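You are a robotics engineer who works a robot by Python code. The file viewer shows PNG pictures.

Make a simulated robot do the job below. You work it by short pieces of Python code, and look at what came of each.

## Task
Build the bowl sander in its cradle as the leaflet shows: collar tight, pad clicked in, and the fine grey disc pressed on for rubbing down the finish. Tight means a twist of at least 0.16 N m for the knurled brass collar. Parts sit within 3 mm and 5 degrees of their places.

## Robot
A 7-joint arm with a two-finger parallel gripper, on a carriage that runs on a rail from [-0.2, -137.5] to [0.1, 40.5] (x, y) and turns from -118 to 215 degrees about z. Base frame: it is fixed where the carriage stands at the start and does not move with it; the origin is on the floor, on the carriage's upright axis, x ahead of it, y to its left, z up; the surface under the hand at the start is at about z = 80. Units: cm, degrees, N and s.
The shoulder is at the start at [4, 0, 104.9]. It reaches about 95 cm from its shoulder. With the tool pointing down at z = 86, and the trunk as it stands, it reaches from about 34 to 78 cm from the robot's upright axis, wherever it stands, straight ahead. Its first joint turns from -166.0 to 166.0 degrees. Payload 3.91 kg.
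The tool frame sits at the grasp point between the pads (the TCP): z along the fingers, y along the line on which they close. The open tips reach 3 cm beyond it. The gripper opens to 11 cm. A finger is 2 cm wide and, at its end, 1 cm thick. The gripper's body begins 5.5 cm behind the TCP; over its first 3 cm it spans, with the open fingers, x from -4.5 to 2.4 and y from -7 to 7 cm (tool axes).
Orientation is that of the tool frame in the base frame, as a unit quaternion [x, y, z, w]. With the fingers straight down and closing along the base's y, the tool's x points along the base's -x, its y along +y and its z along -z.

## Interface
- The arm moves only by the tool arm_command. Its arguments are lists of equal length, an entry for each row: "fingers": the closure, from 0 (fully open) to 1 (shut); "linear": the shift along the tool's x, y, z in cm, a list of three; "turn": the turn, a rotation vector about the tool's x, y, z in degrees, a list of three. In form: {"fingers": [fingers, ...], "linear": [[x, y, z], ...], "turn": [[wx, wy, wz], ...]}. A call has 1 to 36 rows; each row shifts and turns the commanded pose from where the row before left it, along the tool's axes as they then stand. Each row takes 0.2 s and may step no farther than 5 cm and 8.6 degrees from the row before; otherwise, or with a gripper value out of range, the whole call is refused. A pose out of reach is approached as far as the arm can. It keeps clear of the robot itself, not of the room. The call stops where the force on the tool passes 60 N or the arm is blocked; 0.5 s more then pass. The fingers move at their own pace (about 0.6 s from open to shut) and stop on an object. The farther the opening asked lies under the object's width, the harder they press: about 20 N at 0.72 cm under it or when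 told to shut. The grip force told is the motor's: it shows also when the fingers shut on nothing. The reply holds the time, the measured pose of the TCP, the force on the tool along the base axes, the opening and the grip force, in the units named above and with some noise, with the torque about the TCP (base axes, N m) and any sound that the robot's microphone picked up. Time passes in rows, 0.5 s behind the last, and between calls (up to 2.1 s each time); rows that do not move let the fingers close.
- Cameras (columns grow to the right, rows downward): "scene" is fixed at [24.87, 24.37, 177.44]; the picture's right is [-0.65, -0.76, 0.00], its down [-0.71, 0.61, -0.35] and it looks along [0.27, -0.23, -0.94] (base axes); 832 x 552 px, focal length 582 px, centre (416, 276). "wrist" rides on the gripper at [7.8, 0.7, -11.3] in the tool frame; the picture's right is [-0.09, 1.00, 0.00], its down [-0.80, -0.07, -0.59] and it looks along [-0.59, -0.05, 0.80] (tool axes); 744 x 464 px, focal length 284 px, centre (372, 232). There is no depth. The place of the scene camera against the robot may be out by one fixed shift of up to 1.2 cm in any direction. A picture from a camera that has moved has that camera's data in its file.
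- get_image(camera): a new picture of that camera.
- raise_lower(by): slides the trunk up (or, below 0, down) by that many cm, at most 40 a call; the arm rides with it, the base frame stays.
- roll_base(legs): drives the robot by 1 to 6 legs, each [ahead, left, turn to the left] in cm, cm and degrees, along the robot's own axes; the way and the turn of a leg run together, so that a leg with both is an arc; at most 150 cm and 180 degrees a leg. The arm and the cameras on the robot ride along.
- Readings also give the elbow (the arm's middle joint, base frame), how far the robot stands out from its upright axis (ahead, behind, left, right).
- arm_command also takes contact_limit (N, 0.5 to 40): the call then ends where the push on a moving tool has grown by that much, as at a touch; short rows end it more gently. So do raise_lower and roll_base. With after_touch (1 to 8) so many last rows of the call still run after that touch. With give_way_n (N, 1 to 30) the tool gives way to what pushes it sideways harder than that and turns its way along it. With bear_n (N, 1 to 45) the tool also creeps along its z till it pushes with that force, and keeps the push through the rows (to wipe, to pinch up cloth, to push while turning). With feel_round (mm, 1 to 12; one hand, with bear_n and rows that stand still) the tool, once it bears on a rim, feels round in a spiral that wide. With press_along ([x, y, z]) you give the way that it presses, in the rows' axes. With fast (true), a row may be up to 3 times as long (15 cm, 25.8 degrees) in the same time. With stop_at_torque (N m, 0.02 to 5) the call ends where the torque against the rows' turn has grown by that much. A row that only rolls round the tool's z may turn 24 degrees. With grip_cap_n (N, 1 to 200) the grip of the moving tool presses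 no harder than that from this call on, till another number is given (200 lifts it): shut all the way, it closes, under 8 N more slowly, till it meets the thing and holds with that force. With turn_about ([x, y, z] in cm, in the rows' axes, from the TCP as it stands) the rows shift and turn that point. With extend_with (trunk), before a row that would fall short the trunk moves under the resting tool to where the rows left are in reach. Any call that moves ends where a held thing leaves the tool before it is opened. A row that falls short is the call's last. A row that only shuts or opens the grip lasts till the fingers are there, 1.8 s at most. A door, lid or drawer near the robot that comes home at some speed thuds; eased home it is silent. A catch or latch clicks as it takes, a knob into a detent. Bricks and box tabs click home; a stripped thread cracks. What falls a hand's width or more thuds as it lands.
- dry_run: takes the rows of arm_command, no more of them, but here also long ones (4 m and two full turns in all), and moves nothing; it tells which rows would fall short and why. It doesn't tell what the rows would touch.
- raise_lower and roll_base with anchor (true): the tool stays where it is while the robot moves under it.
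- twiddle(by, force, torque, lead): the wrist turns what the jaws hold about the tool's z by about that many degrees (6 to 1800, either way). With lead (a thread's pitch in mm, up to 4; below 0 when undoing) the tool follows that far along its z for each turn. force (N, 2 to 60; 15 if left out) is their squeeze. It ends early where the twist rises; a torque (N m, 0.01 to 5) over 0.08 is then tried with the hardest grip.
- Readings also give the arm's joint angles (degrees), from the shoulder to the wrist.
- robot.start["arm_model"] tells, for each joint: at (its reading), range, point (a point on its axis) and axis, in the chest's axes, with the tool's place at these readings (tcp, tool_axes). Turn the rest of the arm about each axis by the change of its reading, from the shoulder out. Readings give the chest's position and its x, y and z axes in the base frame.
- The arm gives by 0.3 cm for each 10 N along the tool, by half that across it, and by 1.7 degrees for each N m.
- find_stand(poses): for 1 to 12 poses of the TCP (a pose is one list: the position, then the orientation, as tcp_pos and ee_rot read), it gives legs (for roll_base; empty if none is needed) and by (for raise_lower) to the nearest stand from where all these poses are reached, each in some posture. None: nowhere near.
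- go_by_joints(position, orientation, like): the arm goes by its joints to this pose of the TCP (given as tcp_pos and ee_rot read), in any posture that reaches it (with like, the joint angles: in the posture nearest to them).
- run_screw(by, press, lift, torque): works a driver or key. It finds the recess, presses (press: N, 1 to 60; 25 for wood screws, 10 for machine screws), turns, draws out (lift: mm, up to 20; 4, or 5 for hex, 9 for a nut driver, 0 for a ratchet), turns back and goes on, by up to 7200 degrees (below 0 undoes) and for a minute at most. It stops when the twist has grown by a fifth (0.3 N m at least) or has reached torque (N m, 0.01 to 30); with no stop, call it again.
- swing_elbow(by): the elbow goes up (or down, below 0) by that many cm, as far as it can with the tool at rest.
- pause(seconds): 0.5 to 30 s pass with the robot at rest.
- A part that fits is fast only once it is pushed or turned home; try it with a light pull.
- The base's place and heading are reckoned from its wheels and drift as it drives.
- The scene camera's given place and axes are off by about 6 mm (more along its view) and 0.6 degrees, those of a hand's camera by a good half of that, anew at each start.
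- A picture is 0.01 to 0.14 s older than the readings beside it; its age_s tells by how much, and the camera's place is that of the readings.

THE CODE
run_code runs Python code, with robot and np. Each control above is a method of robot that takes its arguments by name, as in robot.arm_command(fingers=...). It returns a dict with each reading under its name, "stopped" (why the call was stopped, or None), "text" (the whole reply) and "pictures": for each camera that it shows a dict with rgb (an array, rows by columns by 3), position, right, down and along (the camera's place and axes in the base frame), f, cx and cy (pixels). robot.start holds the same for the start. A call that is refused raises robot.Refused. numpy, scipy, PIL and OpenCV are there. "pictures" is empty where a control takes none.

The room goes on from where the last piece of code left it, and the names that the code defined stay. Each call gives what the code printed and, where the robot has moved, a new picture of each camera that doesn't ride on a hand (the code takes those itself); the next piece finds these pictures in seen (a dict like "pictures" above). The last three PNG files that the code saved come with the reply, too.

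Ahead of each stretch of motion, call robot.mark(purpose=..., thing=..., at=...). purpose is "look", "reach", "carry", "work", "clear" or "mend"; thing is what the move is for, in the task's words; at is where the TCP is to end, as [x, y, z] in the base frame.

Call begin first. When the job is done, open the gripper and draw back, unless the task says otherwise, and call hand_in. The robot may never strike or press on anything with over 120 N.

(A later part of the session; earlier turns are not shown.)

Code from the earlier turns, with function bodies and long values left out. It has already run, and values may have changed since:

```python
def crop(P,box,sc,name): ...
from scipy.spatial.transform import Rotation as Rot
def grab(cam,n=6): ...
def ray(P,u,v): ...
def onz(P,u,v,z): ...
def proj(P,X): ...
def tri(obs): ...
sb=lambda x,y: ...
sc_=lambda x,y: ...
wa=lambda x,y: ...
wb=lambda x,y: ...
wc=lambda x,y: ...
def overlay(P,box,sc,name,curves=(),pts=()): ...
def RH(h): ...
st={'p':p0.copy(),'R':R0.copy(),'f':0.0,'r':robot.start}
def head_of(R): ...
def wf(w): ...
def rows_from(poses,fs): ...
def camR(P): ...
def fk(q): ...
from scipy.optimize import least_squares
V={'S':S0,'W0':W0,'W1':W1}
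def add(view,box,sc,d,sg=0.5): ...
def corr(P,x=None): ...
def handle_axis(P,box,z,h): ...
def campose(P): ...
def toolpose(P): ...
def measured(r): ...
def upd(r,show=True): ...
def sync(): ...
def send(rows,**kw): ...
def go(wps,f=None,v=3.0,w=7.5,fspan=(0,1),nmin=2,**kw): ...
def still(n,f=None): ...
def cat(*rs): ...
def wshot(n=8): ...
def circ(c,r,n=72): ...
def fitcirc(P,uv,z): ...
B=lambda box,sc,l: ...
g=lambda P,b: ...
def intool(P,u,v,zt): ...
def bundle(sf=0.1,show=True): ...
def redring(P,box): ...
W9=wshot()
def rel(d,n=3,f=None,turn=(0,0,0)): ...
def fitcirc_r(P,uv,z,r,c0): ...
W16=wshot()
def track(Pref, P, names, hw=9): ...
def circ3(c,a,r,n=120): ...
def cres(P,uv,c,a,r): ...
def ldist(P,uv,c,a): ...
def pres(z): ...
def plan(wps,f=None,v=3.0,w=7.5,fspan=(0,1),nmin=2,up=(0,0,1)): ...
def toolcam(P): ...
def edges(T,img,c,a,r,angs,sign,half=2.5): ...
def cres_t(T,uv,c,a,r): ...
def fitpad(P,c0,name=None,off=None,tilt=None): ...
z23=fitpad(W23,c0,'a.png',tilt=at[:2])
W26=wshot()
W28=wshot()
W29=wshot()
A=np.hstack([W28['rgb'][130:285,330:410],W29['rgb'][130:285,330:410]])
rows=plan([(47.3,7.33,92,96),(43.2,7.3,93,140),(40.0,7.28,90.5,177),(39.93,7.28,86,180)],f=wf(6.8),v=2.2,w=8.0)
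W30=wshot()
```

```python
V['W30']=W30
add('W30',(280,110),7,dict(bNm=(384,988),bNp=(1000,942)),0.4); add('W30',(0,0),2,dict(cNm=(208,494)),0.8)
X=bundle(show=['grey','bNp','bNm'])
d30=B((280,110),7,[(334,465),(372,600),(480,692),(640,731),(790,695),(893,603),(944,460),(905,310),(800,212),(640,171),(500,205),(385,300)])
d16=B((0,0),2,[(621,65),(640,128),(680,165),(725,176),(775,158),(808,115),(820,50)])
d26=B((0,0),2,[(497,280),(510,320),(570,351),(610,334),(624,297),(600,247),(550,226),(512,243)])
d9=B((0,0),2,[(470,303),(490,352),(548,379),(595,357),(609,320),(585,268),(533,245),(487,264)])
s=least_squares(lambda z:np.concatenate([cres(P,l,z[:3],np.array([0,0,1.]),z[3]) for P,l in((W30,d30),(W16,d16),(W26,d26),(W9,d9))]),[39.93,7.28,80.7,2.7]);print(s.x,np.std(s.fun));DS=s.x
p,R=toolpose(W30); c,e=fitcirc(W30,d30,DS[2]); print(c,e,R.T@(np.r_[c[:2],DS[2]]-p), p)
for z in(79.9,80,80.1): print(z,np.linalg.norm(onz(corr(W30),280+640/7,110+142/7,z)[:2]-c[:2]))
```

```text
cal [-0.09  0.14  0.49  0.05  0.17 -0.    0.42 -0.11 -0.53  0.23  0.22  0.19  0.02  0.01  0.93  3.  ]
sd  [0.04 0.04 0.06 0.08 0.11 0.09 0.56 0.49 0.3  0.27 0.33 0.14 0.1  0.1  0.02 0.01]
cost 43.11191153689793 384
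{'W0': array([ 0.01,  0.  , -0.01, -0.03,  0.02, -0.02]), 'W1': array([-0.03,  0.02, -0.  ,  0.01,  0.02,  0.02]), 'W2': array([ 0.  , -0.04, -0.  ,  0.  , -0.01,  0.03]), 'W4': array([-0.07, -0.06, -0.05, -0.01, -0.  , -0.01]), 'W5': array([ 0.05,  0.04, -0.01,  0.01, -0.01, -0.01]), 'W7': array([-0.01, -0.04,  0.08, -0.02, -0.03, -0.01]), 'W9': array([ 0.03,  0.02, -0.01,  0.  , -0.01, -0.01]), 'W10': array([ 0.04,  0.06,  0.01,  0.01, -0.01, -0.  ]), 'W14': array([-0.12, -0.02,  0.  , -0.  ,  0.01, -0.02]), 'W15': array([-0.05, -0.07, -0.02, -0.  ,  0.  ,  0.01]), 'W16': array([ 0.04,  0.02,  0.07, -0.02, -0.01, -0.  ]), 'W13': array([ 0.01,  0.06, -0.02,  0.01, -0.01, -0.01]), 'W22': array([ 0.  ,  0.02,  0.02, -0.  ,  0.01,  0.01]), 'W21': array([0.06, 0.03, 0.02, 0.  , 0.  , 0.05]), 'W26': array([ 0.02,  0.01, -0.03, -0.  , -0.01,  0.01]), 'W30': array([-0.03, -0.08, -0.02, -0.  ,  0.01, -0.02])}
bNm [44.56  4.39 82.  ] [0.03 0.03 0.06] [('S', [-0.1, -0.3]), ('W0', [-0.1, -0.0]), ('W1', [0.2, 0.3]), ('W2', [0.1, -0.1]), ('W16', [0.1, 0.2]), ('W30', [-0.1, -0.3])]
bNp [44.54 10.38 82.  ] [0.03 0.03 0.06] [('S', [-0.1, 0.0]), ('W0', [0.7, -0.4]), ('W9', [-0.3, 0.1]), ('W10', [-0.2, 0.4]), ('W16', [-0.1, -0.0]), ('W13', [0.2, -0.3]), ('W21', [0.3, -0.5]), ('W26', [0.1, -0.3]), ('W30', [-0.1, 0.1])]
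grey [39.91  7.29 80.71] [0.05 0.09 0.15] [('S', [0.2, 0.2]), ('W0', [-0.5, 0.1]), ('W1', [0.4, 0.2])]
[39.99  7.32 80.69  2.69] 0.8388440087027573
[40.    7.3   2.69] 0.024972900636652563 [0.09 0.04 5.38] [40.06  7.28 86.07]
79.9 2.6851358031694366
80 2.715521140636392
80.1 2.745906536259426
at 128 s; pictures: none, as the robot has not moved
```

```python
st['p']=np.array([40.05,7.31,86.06]); st['R']=Rot.from_rotvec([-0.002,-0.004,0]).as_matrix()@RH(180); print(st['R'][:,2]*1000)
rows=plan([(39.99,7.31,83.40,180)],f=wf(6.6),v=0.5)
send(cat(rows,still(1,wf(6.6))),contact_limit=5)
W31=wshot(); crop(W31,(280,110,460,270),7,'b.png')
```

```text
[   4.     -2.   -999.99]
clock: 129.5
tcp_pos: [40.05, 7.35, 83.37]
ee_rot: [0.002, 1.0, 0.0, -0.001]
contact_force: [0.5, -0.4, 1.0]
wrist_torque: [0.02, 0.0, -0.01]
grip_width: 6.79
grip_force: 0.0
joint angles: [-14.8, 28.3, -3.7, 132.5, 5.7, 19.4, 6.2]
joints allow a turn about the tool's z of: [220.0, -250.0]
chest position: [0.01, -0.02, 104.9]
>> meas [40.01  7.35 83.36] heading 179.91 z axis [-0.0017  0.0016 -1.    ]
>> cmd  [39.99  7.31 83.4 ] heading 180.00 z axis [-0.  0. -1.]
stopped None
at 130 s; pictures: scene, b.png
```

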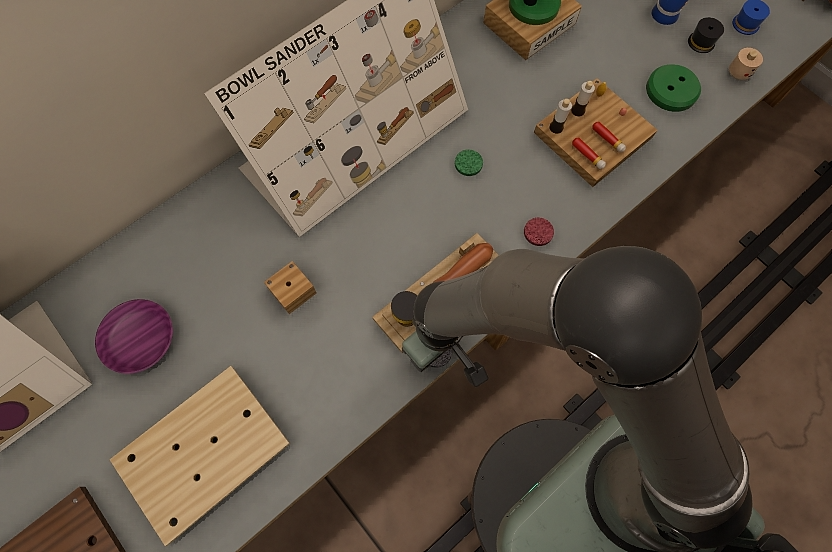

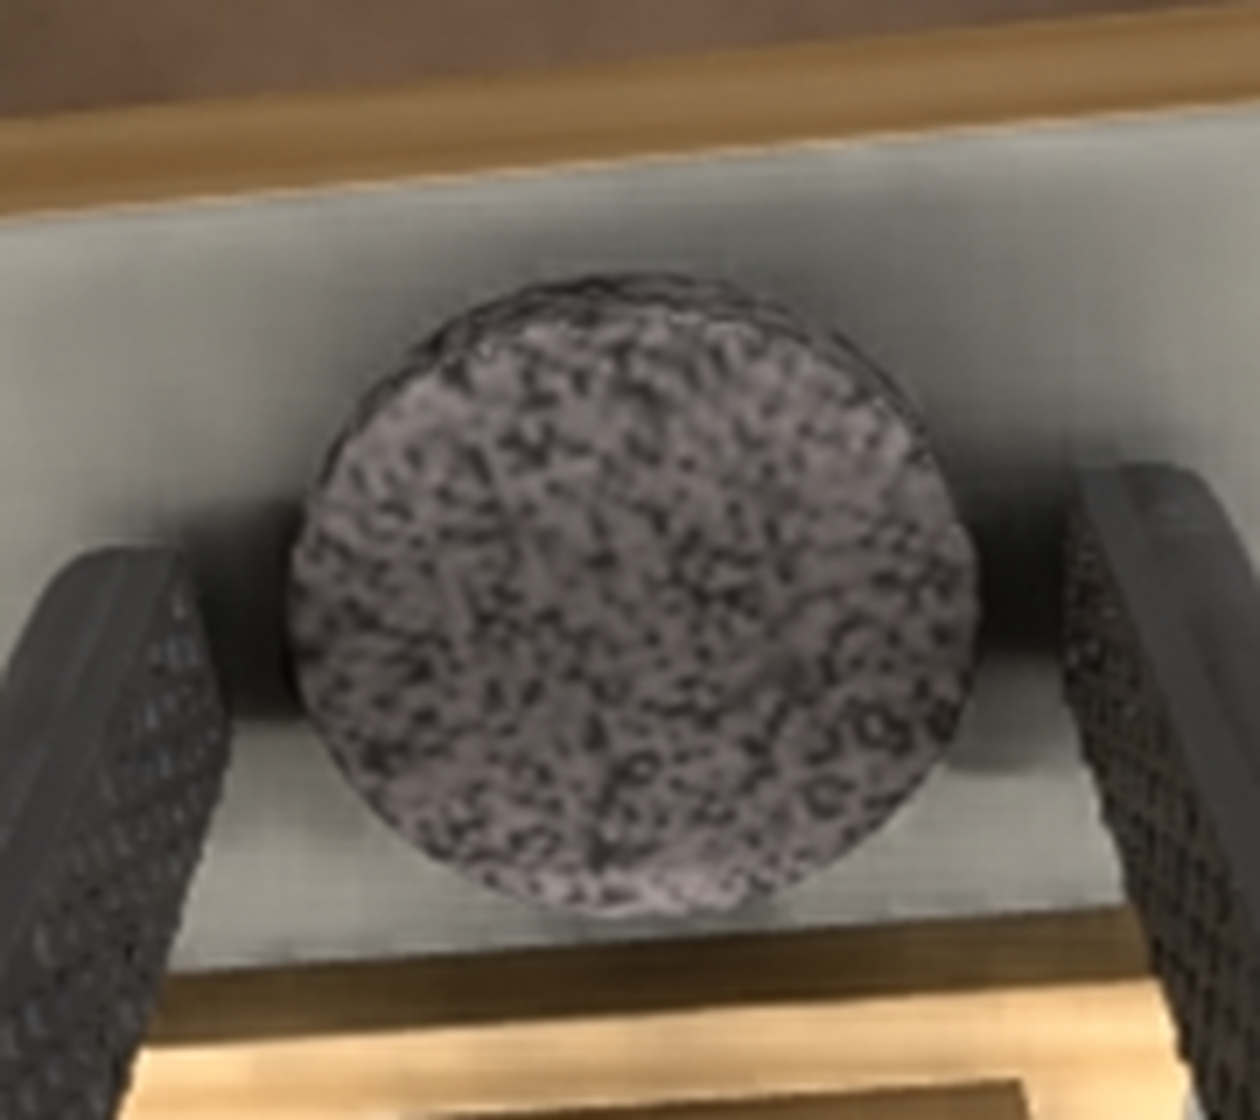

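```python
r=send(dict(fingers=[wf(6.0),wf(5.3),1,1],linear=[[0,0,0.1],[0,0,0],[0,0,0],[0,0,0]],turn=[[0,0,0]]*4))
W32=wshot(); crop(W32,(280,110,460,270),7,'b.png')
```

```text
clock: 130.9
tcp_pos: [40.06, 7.22, 83.3]
ee_rot: [0.002, 1.0, 0.0, -0.002]
contact_force: [0.2, -1.4, 0.2]
mean force: [0.0, 0.25, 0.02]
wrist_torque: [0.01, 0.0, 0.02]
grip_width: 5.19
grip_force: 20.2
joint angles: [-14.6, 28.5, -3.6, 132.4, 5.7, 19.4, 6.1]
joints allow a turn about the tool's z of: [220.0, -250.0]
chest position: [0.01, -0.02, 104.9]
>> meas [40.03  7.28 83.26] heading 179.90 z axis [-0.0036  0.0018 -1.    ]
>> cmd  [39.99  7.31 83.3 ] heading 180.00 z axis [-0.  0. -1.]
stopped None
at 131 s; pictures: scene, b.png
```

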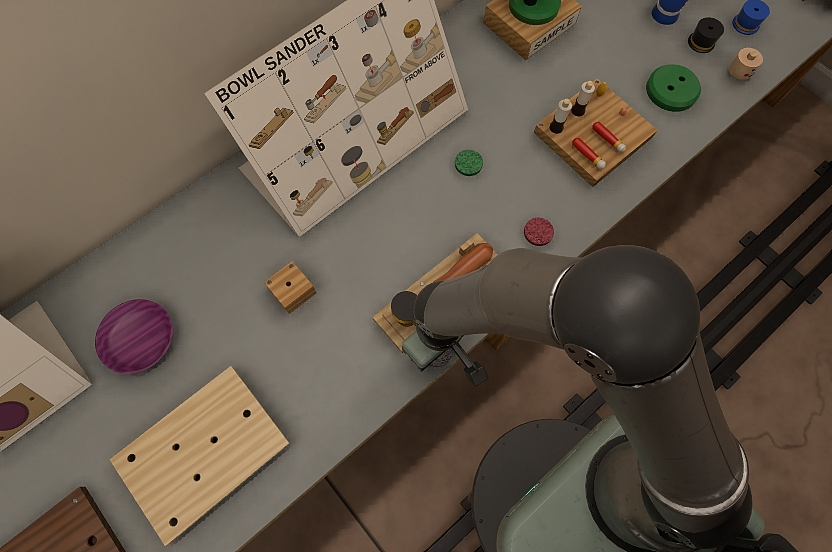

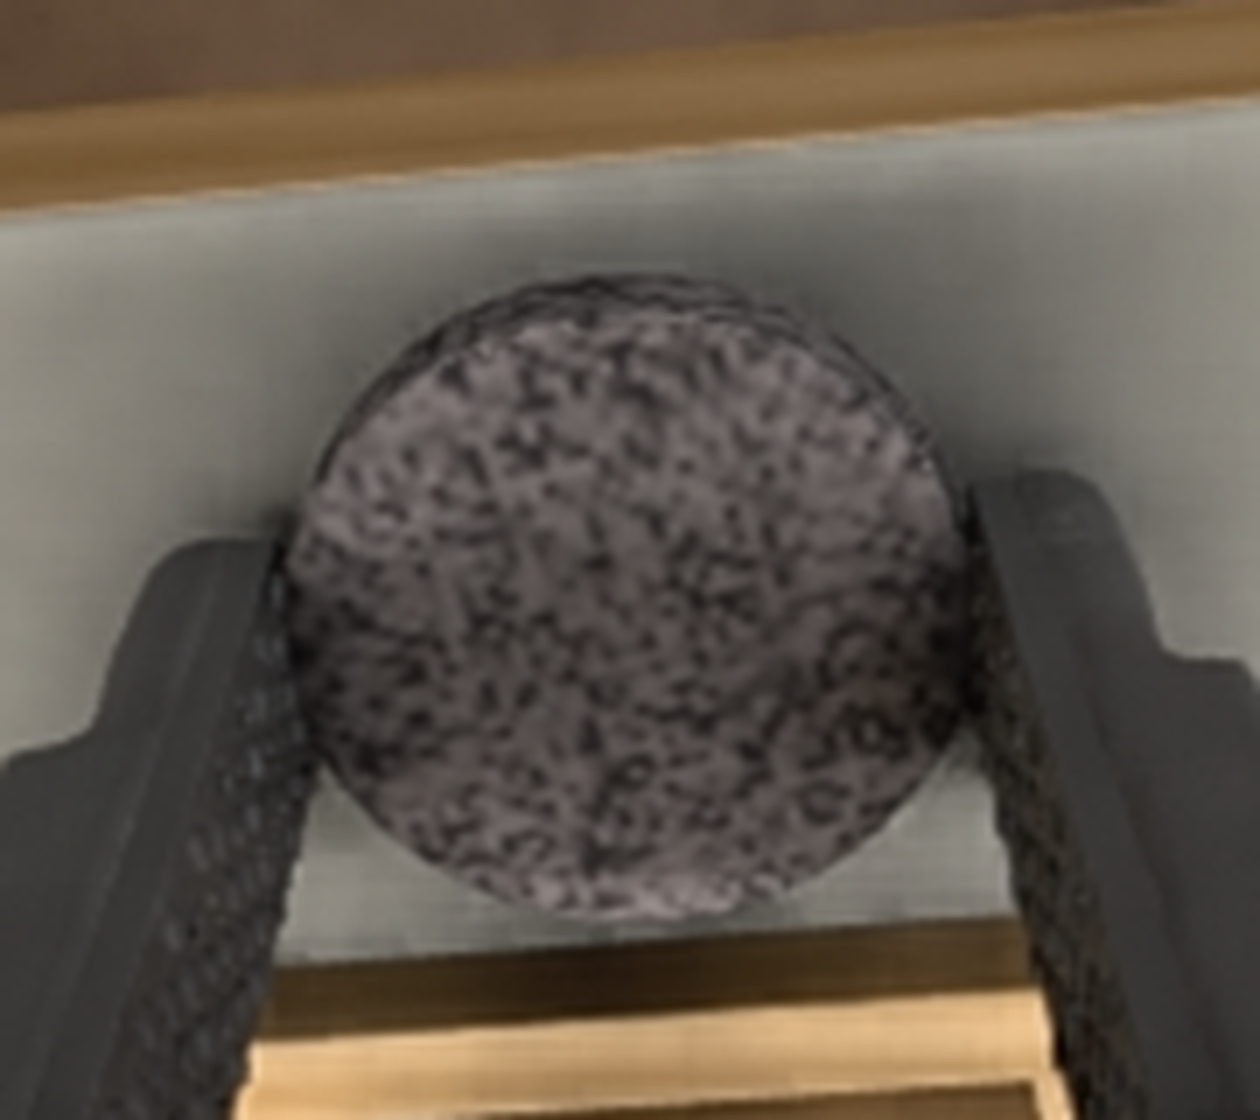

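```python
robot.mark(purpose='carry',thing='fine grey disc onto the pad',at=[47.57,7.36,91.1])
rows=plan([(40.3,7.31,90.5,180),(43.3,7.33,93.6,180),(47.0,7.36,93.4,180),(47.6,7.36,92.3,180)],v=2.2)
send(cat(rows,still(1)))
W33=wshot(); crop(W33,(0,0,744,464),2,'a.png'); crop(W33,(280,72,460,262),7,'b.png')
```

```text
clock: 133.1
tcp_pos: [47.67, 7.55, 92.34]
ee_rot: [0.002, 1.0, 0.0, -0.002]
contact_force: [0.3, -0.2, -0.7]
wrist_torque: [0.02, 0.0, 0.02]
grip_width: 5.19
grip_force: 19.8
joint angles: [-14.4, 23.5, -5.6, 117.2, 3.7, 39.6, 6.4]
joints allow a turn about the tool's z of: [220.0, -240.0]
chest position: [0.03, -0.02, 104.9]
>> meas [47.65  7.49 92.35] heading 179.94 z axis [-0.0031  0.0013 -1.    ]
>> cmd  [47.6   7.36 92.3 ] heading 180.00 z axis [-0. -0. -1.]
stopped None
at 133 s; pictures: scene, a.png, b.png
```

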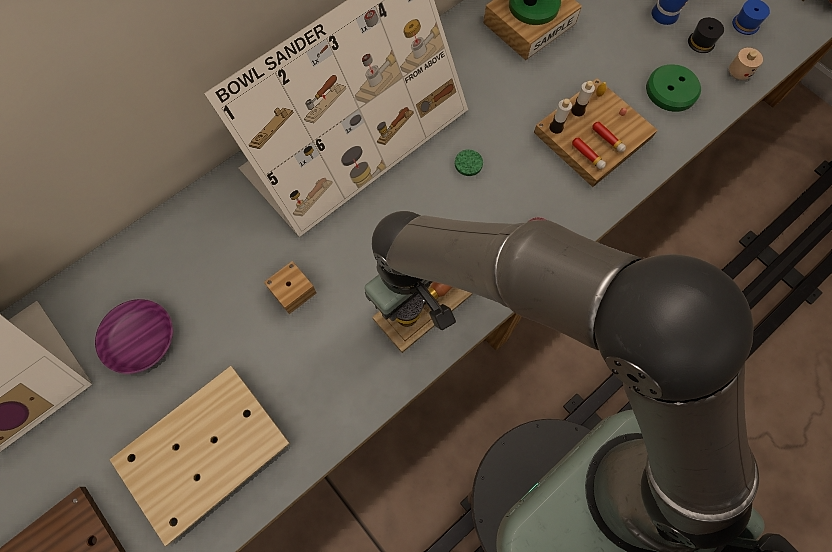

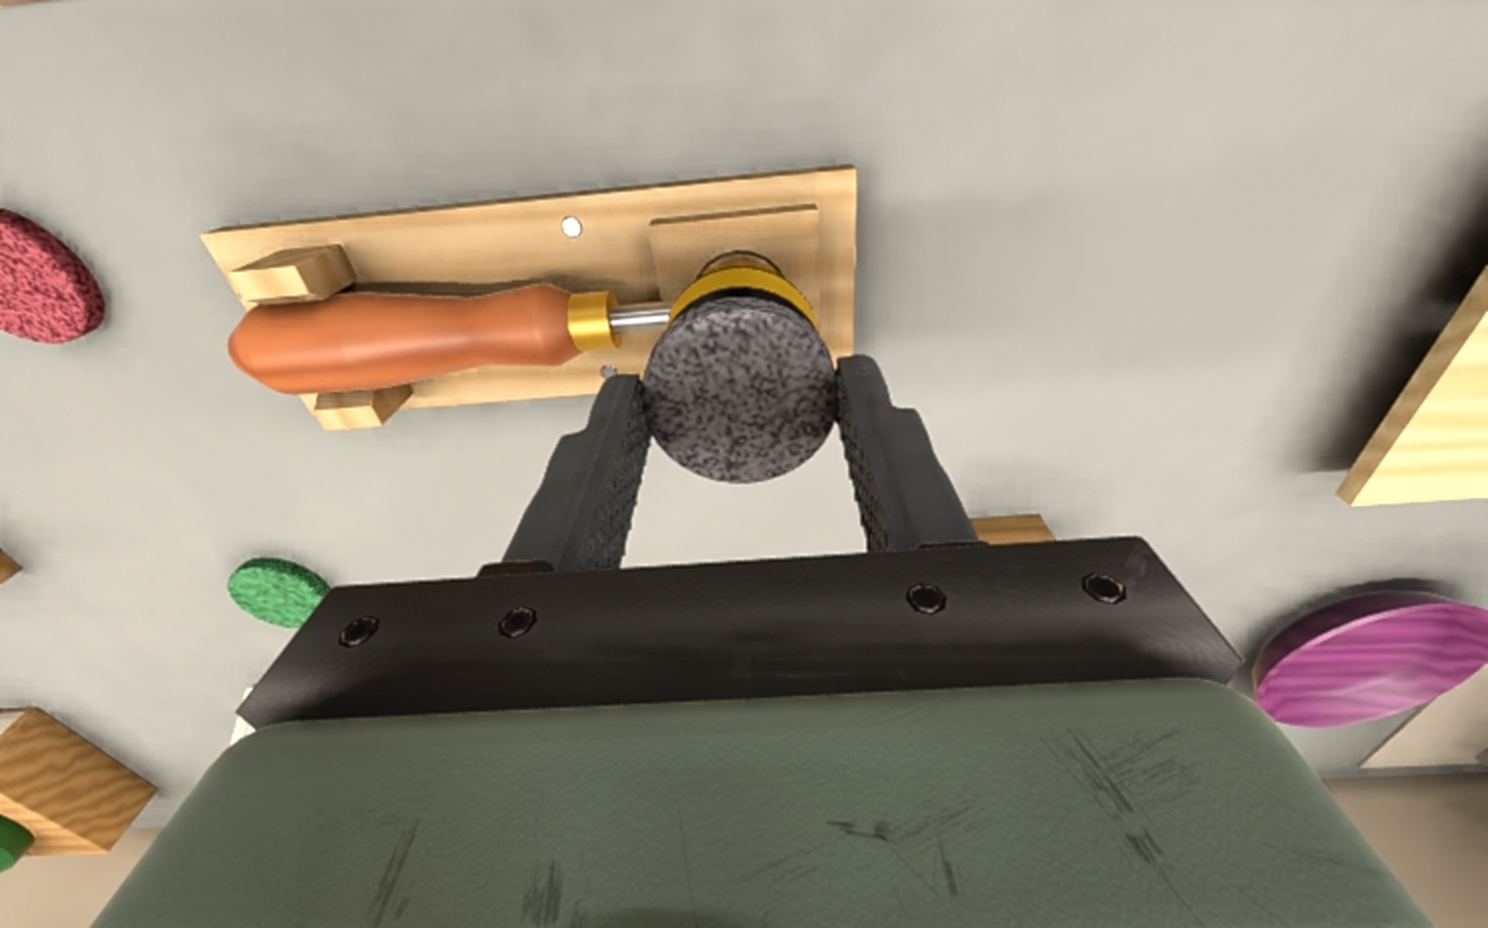

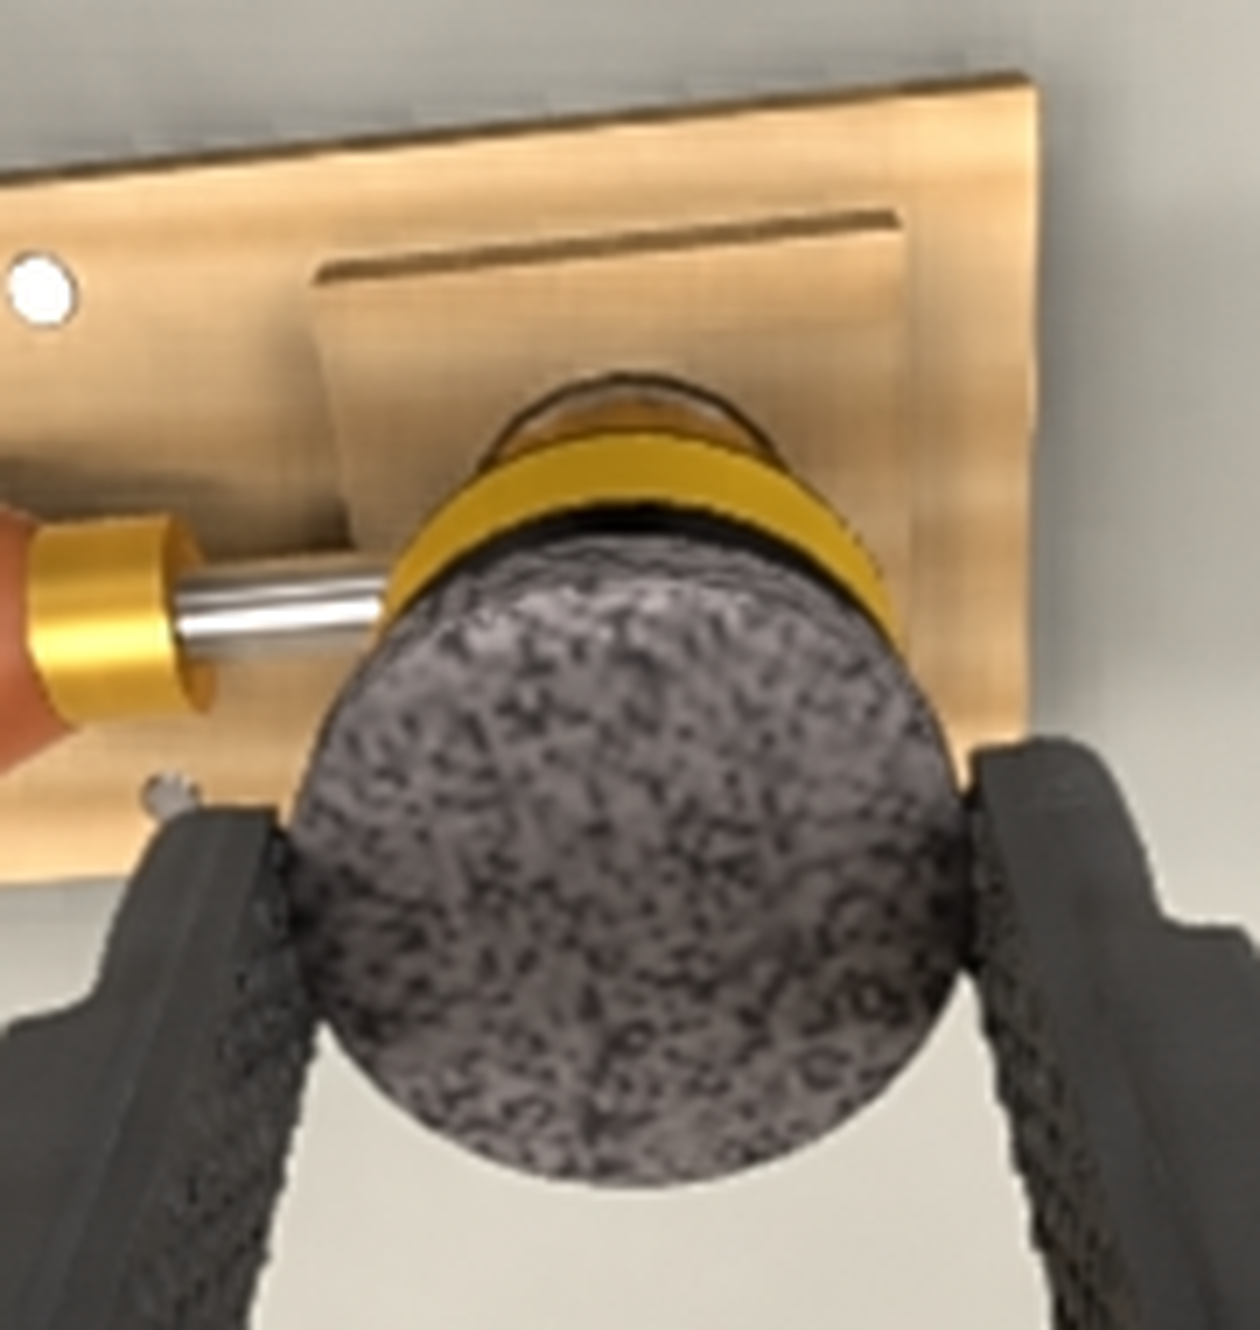

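```python
V['W33']=W33
add('W33',(280,72),7,dict(bNm=(310,287),bNp=(904,226),cNp=(1041,83),scrN=(42,291)),0.4); add('W33',(0,0),2,dict(cNm=(200,235.5)),0.7)
X=bundle(show=['hole'])
p,R=toolpose(W33);T=toolcam(W33);im=W33['rgb'].astype(float);gr=im@[.3,.59,.11]
c0=R.T@(np.array([47.57,7.36,87.8])-p);print('expected',c0);a=np.array([0,0,1.])
for it in range(2):
    e2=edges(T,gr,c0+a*z23[5],a,2.5,np.arange(-50,51,3),1,3);e3=edges(T,im[...,1]-im[...,2],c0+a*z23[6],a,2.5,np.arange(-65,66,3),-1,3)
    s=least_squares(lambda y:np.r_[cres_t(T,e2,np.r_[y,c0[2]]+a*z23[5],a,2.5),cres_t(T,e3,np.r_[y,c0[2]]+a*z23[6],a,2.5)],c0[:2],loss='soft_l1',f_scale=.3);c0[:2]=s.x
print('pad',c0,np.std(s.fun))
d0=np.array([0.02,0,2.57])
for it in range(2):
    e1=edges(T,gr,d0,a,2.68,np.r_[np.arange(112,250,3),np.arange(66,78,2),np.arange(-78,-62,2)],1,3)
    s=least_squares(lambda y:cres_t(T,e1,np.r_[y[:2],2.57],a,y[2]),[0,0,2.68],loss='soft_l1',f_scale=.3);d0[:2]=s.x[:2]
print('disc',s.x,np.std(s.fun)); DR=s.x[2]
overlay(T,(280,110,460,270),7,'a.png',[circ(d0,DR),circ(d0+[0,0,.7],DR),circ(c0+a*z23[5],2.5),circ(c0+a*z23[6],2.5)])
```

```text
cal [-0.09  0.14  0.48  0.05  0.18  0.01  0.41 -0.09 -0.53  0.23  0.21  0.17  0.01  0.01  0.93  3.  ]
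sd  [0.04 0.04 0.06 0.08 0.1  0.09 0.55 0.48 0.3  0.27 0.33 0.14 0.1  0.1  0.02 0.01]
cost 44.724549909569674 400
{'W0': array([ 0.01,  0.01, -0.  , -0.03,  0.02, -0.02]), 'W1': array([-0.03,  0.02, -0.  ,  0.01,  0.02,  0.02]), 'W2': array([ 0.01, -0.03, -0.  ,  0.01, -0.01,  0.04]), 'W4': array([-0.07, -0.05, -0.04, -0.01, -0.  , -0.01]), 'W5': array([ 0.05,  0.04, -0.01,  0.01, -0.01, -0.01]), 'W7': array([-0.01, -0.04,  0.08, -0.02, -0.03, -0.01]), 'W9': array([ 0.03,  0.02, -0.01,  0.  , -0.01, -0.01]), 'W10': array([ 0.04,  0.06,  0.01,  0.01, -0.01, -0.  ]), 'W14': array([-0.11, -0.02, -0.  , -0.  ,  0.01, -0.02]), 'W15': array([-0.04, -0.06, -0.02, -0.  ,  0.  ,  0.01]), 'W16': array([ 0.05,  0.03,  0.06, -0.02, -0.01,  0.01]), 'W13': array([ 0.01,  0.07, -0.02,  0.01, -0.01, -0.01]), 'W22': array([ 0.  ,  0.02,  0.02, -0.  ,  0.01,  0.01]), 'W21': array([0.06, 0.03, 0.02, 0.  , 0.  , 0.06]), 'W26': array([ 0.02,  0.01, -0.03,  0.  , -0.01,  0.01]), 'W30': array([-0.03, -0.07, -0.02, -0.  ,  0.01, -0.02]), 'W33': array([-0.03, -0.07,  0.  , -0.01,  0.01, -0.04])}
hole [47.57  7.39 85.05] [0.07 0.12 0.21] [('W22', [-0.1, 0.0]), ('W21', [0.0, -0.0])]
expected [ 0.04 -0.07  4.55]
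pad [-0.01  0.    4.55] 0.33809586334694053
disc [ 0.01 -0.02  2.69] 0.6190227934651229
at 133 s; pictures: a.png
```

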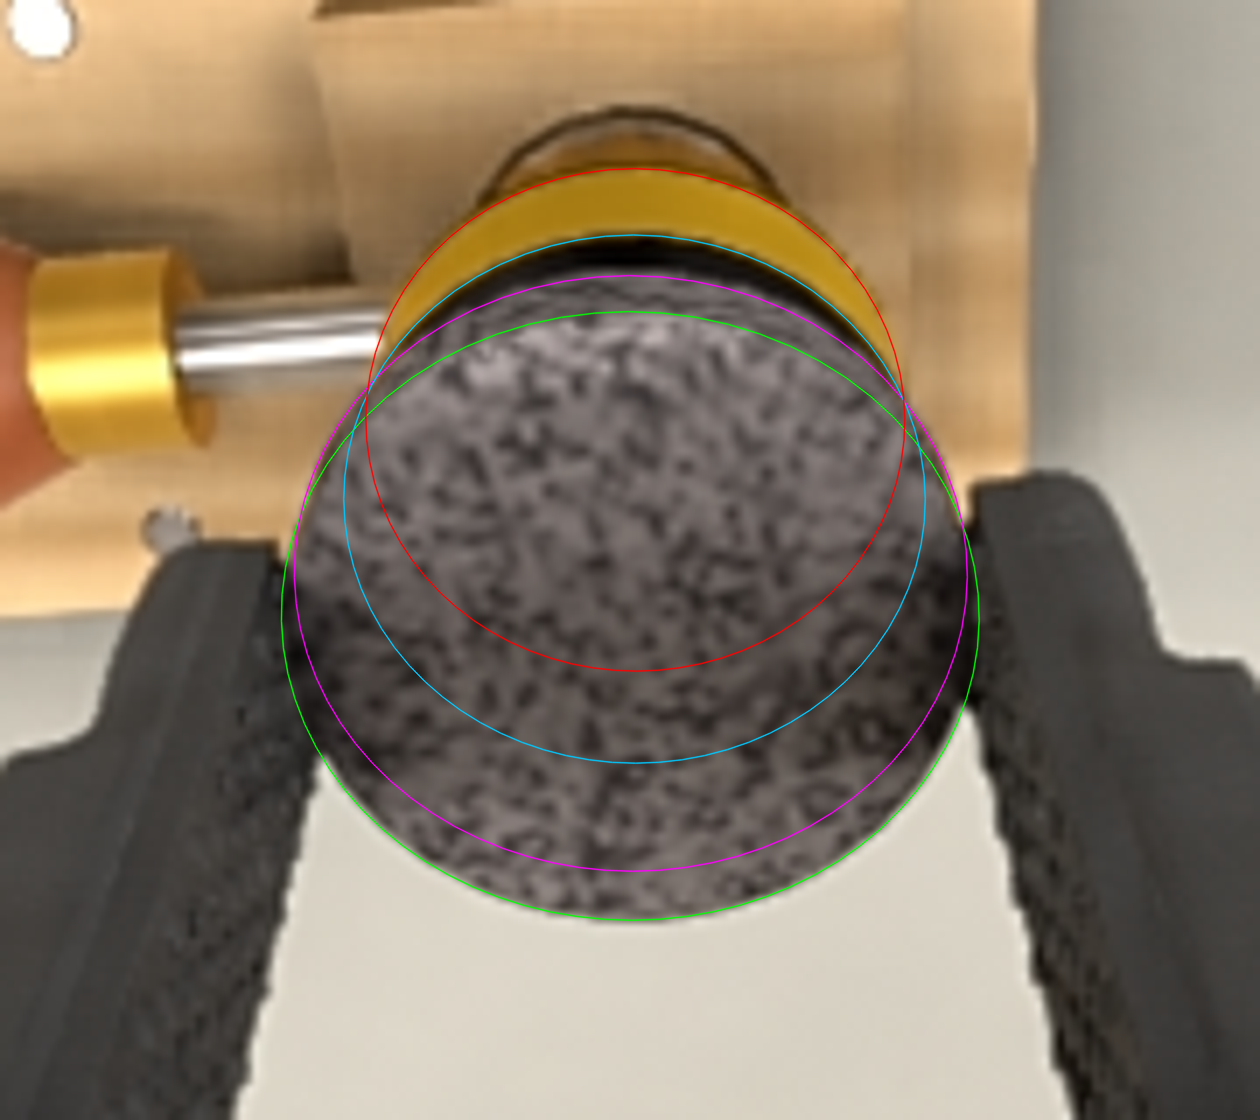

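```python
send(rel([-0.02,0.04,1.05],3))
robot.mark(purpose='work',thing='press the fine grey disc on',at=[47.6,7.42,91.05])
send(still(10),bear_n=15)
W34=wshot(); crop(W34,(280,72,460,262),7,'b.png')
```

```text
clock: 133.8
tcp_pos: [47.58, 7.5, 91.4]
ee_rot: [0.002, 1.0, 0.0, -0.002]
contact_force: [-0.6, 0.3, 3.6]
wrist_torque: [0.0, -0.01, -0.01]
grip_width: 5.19
grip_force: 20.0
joint angles: [-14.2, 24.6, -5.5, 117.6, 3.9, 38.1, 6.2]
joints allow a turn about the tool's z of: [220.0, -240.0]
chest position: [-0.01, -0.03, 104.91]
>> meas [47.61  7.41 91.35] heading 179.88 z axis [-0.003   0.0012 -1.    ]
>> cmd  [47.62  7.4  91.25] heading 180.00 z axis [-0. -0. -1.]
stopped None
clock: 136.0
tcp_pos: [47.58, 7.49, 91.39]
ee_rot: [0.002, 1.0, 0.0, -0.001]
contact_force: [-1.3, 0.0, 16.0]
mean force: [-1.77, -0.12, 14.23]
wrist_torque: [0.0, 0.11, 0.01]
grip_width: 5.19
grip_force: 20.1
joint angles: [-14.1, 24.7, -5.4, 117.5, 4.0, 38.1, 6.2]
joints allow a turn about the tool's z of: [220.0, -240.0]
chest position: [-0.14, 0.03, 105.0]
>> meas [47.65  7.43 91.39] heading 179.81 z axis [-0.0027  0.0025 -1.    ]
>> cmd  [47.62  7.4  91.25] heading 180.00 z axis [-0. -0. -1.]
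stopped None
at 136 s; pictures: scene, b.png
```

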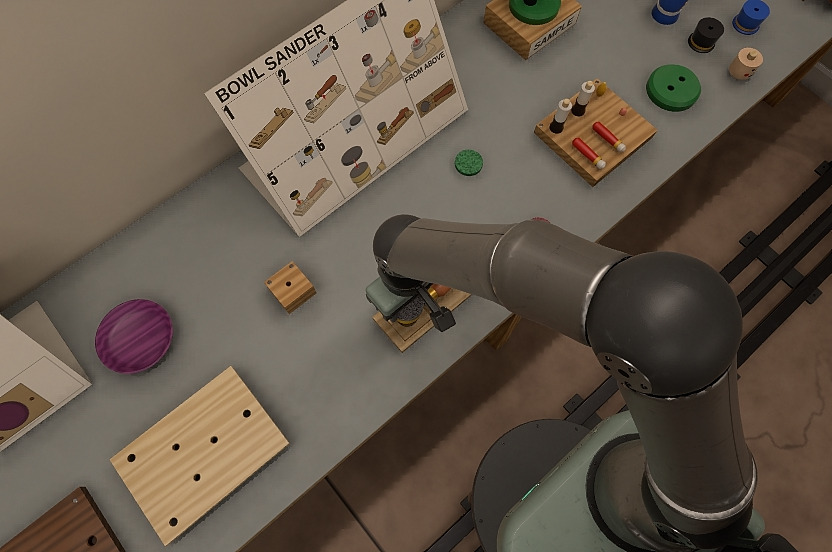

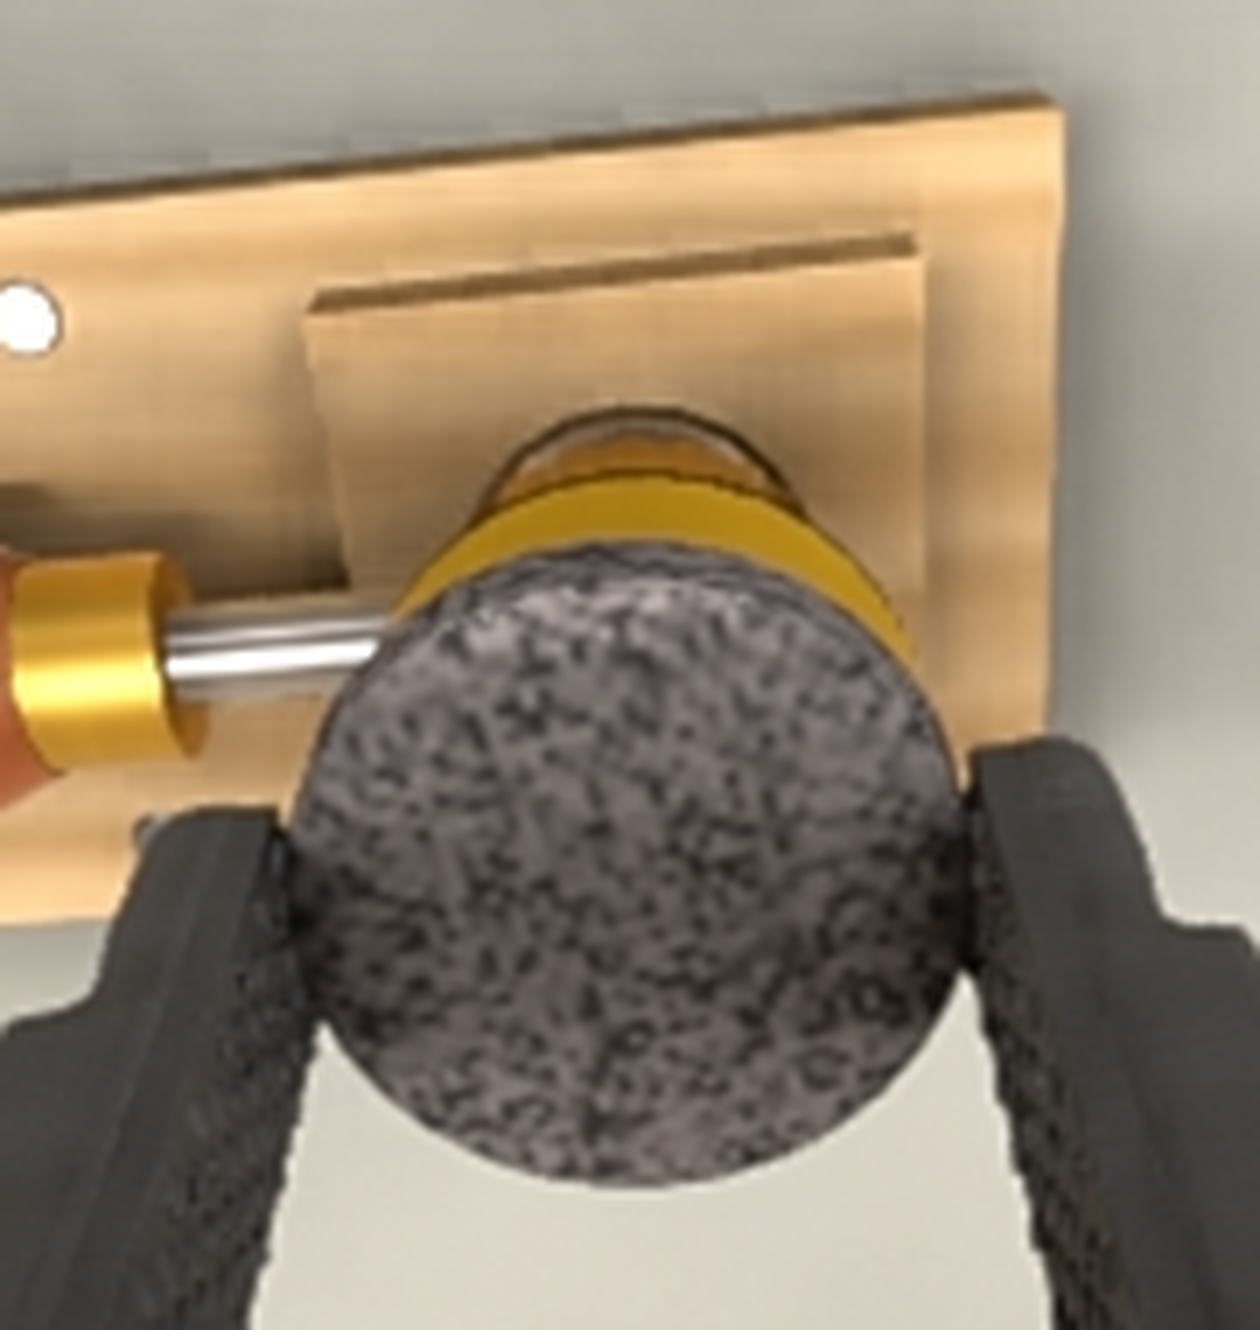

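```python
V['W34']=W34; V['W28']=W28
add('W34',(280,72),7,dict(bNm=(302,316),bNp=(923,252),cNp=(1067,106),scrN=(27,320)),0.4)
add('W28',(280,72),7,dict(cNp=(133,182),cFp=(1046,92),bNp=(258,377),bFp=(944,312)),0.4)
crop(W34,(90,100,310,235),6,'a.png'); crop(W33,(90,100,310,235),6,'b.png'); crop(W16,(50,115,310,250),5,'c.png')
X=bundle(show=['hole','bNp','bNm','cNp','scrN','sNp0'])
for k in('W28','W33','W34'): print(k,toolpose(V[k])[0])
```

```text
cal [-0.08  0.14  0.46  0.04  0.19  0.03  0.42 -0.08 -0.5   0.23  0.22  0.15  0.01  0.01  0.94  3.  ]
sd  [0.04 0.04 0.06 0.08 0.1  0.09 0.55 0.48 0.3  0.27 0.33 0.13 0.1  0.1  0.02 0.01]
cost 48.741465296932205 428
{'W0': array([ 0.01,  0.01, -0.  , -0.02,  0.02, -0.01]), 'W1': array([-0.02,  0.03,  0.  ,  0.02,  0.02,  0.02]), 'W2': array([ 0.01, -0.02,  0.  ,  0.01, -0.01,  0.04]), 'W4': array([-0.07, -0.05, -0.04, -0.01, -0.  , -0.01]), 'W5': array([ 0.04,  0.04, -0.01,  0.  , -0.01, -0.01]), 'W7': array([-0.01, -0.04,  0.08, -0.02, -0.03, -0.01]), 'W9': array([ 0.02,  0.01,  0.  ,  0.  , -0.01, -0.  ]), 'W10': array([ 0.03,  0.06,  0.02,  0.01, -0.  ,  0.  ]), 'W14': array([-0.1 , -0.01, -0.  , -0.  ,  0.01, -0.02]), 'W15': array([-0.03, -0.05, -0.01, -0.  ,  0.  ,  0.01]), 'W16': array([ 0.06,  0.04,  0.07, -0.02, -0.01,  0.01]), 'W13': array([ 0.  ,  0.06, -0.02,  0.01, -0.01, -0.01]), 'W22': array([-0.  ,  0.02,  0.02, -0.  ,  0.01,  0.01]), 'W21': array([0.05, 0.03, 0.03, 0.  , 0.01, 0.06]), 'W26': array([ 0.01,  0.01, -0.02, -0.  , -0.01,  0.01]), 'W30': array([-0.02, -0.06, -0.01, -0.  ,  0.  , -0.01]), 'W33': array([-0.02, -0.06,  0.01, -0.01,  0.01, -0.04]), 'W34': array([-0.06, -0.09, -0.02, -0.02,  0.01, -0.  ]), 'W28': array([ 0.07,  0.03, -0.04,  0.  , -0.02, -0.03])}
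bNm [44.56  4.4  82.03] [0.03 0.03 0.06] [('S', [-0.1, -0.4]), ('W0', [-0.1, 0.0]), ('W1', [0.2, 0.3]), ('W2', [0.0, -0.1]), ('W16', [0.0, 0.2]), ('W30', [-0.1, -0.2]), ('W33', [-0.1, -0.1]), ('W34', [0.2, 0.0])]
bNp [44.53 10.4  82.03] [0.03 0.03 0.06] [('S', [-0.0, 0.0]), ('W0', [0.7, -0.4]), ('W9', [-0.3, 0.2]), ('W10', [-0.2, 0.5]), ('W16', [-0.1, -0.1]), ('W13', [0.2, -0.2]), ('W21', [0.3, -0.4]), ('W26', [0.0, -0.2]), ('W30', [-0.0, 0.1]), ('W33', [0.0, -0.0]), ('W34', [0.0, 0.0]), ('W28', [0.1, -0.0])]
cNp [43.57 11.89 81.01] [0.03 0.03 0.06] [('S', [-0.3, -0.5]), ('W0', [0.1, -0.3]), ('W1', [0.1, -0.1]), ('W2', [-0.1, -0.4]), ('W9', [0.1, -0.1]), ('W10', [0.0, -0.2]), ('W16', [0.1, -0.1]), ('W21', [-2.0, 1.1]), ('W26', [0.2, 0.4]), ('W33', [0.0, 0.4]), ('W34', [-0.3, -0.0]), ('W28', [0.1, -0.5])]
hole [47.56  7.4  85.07] [0.07 0.12 0.21] [('W22', [-0.1, 0.1]), ('W21', [0.0, -0.0])]
sNp0 [61.53 22.33 79.95] [0.06 0.04 0.09] [('S', [0.1, -0.1]), ('W0', [-0.2, -0.1]), ('W7', [-0.0, 0.2]), ('W14', [0.1, -0.0]), ('W15', [0.2, -0.1]), ('W22', [0.1, 0.1])]
scrN [44.55  1.41 81.08] [0.03 0.03 0.06] [('S', [0.0, 0.1]), ('W0', [0.3, 0.3]), ('W1', [-0.0, -0.2]), ('W5', [0.0, -0.1]), ('W16', [0.1, -0.0]), ('W21', [0.5, 0.0]), ('W33', [-0.0, -0.1]), ('W34', [-0.1, -0.1])]
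W28 [47.54  7.36 89.14]
W33 [47.63  7.43 92.36]
W34 [47.59  7.35 91.37]
at 136 s; pictures: a.png, b.png, c.png
```

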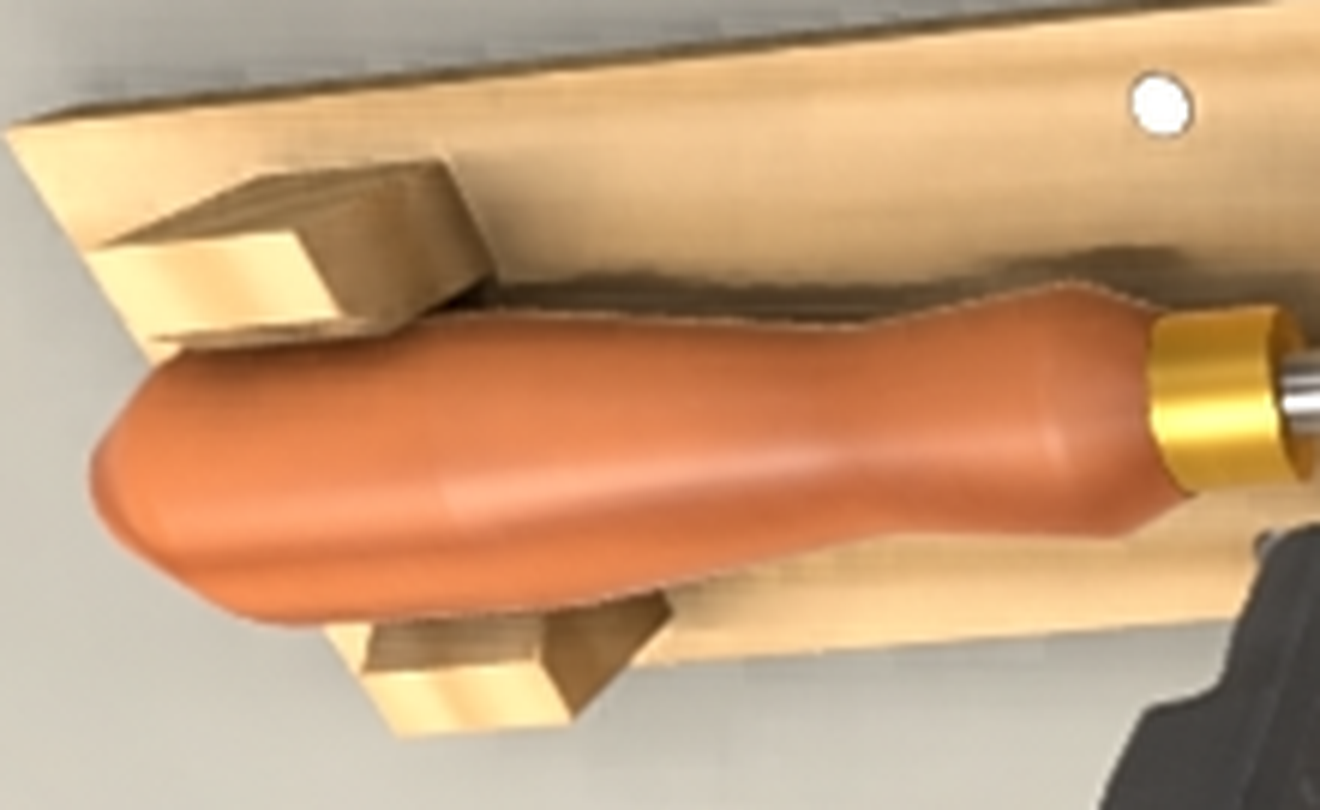

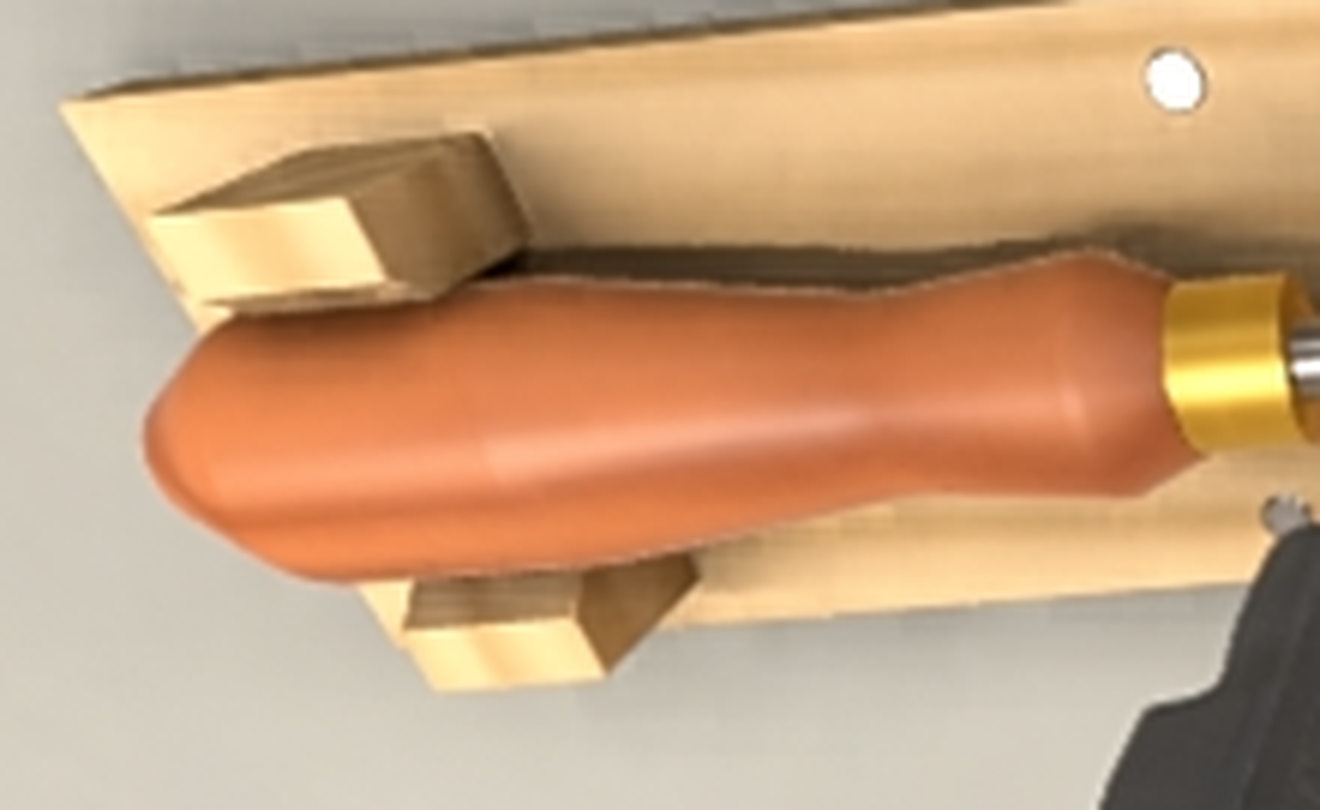

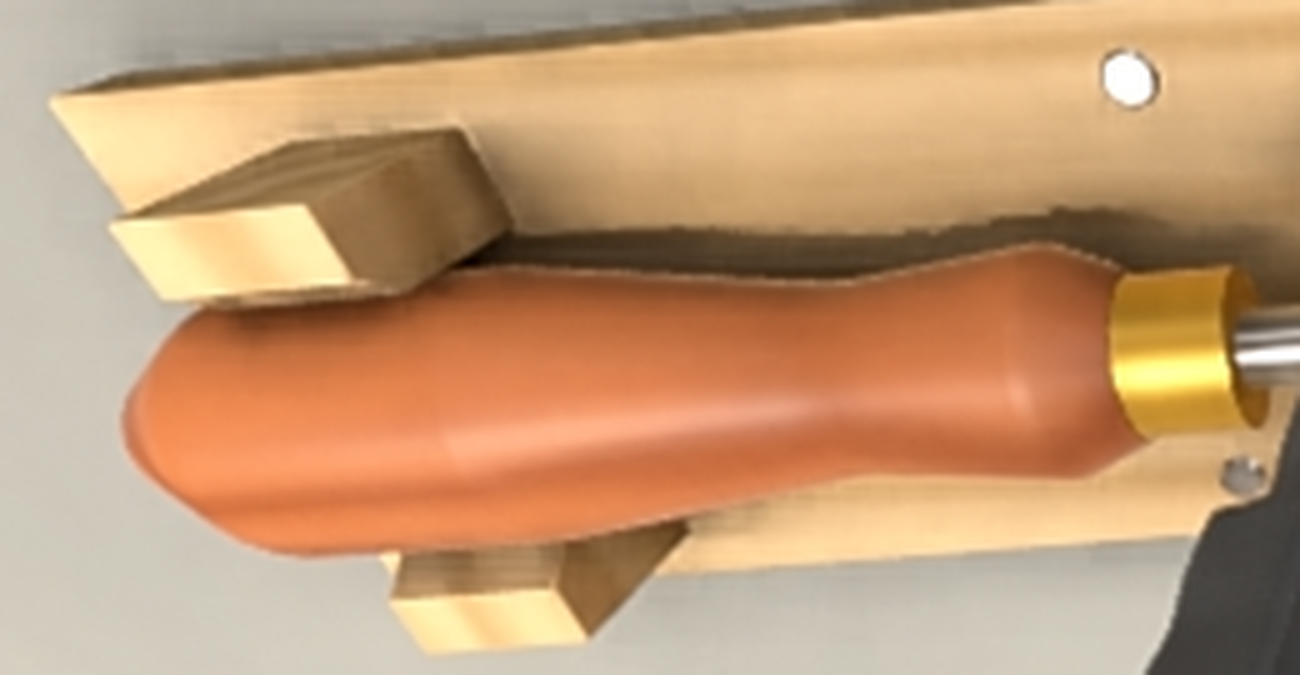

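```python
print(onz(corr(W34),280+160/7,72+550/7,83.1),onz(corr(W33),280+175/7,72+513/7,83.1),onz(corr(W16),280+120/7,72+672/7,83.1))
C=np.array([47.56,7.38,0])
cur=[circ(C+[0,0,87.78-1.837],2.5),circ(C+[0,0,87.78-.17],2.5),circ(C+[0,0,84.0],2.1),circ([47.55,7.39,82.03],1.86)]
overlay(corr(W34),(320,115,420,185),13,'a.png',cur); overlay(corr(W33),(320,115,420,185),13,'b.png',cur); overlay(corr(W28),(320,125,420,195),13,'c.png',cur)
```

```text
[46.35  2.77 83.1 ] [46.36  2.82 83.1 ] [46.33  2.78 83.1 ]
at 136 s; pictures: a.png, b.png, c.png
```

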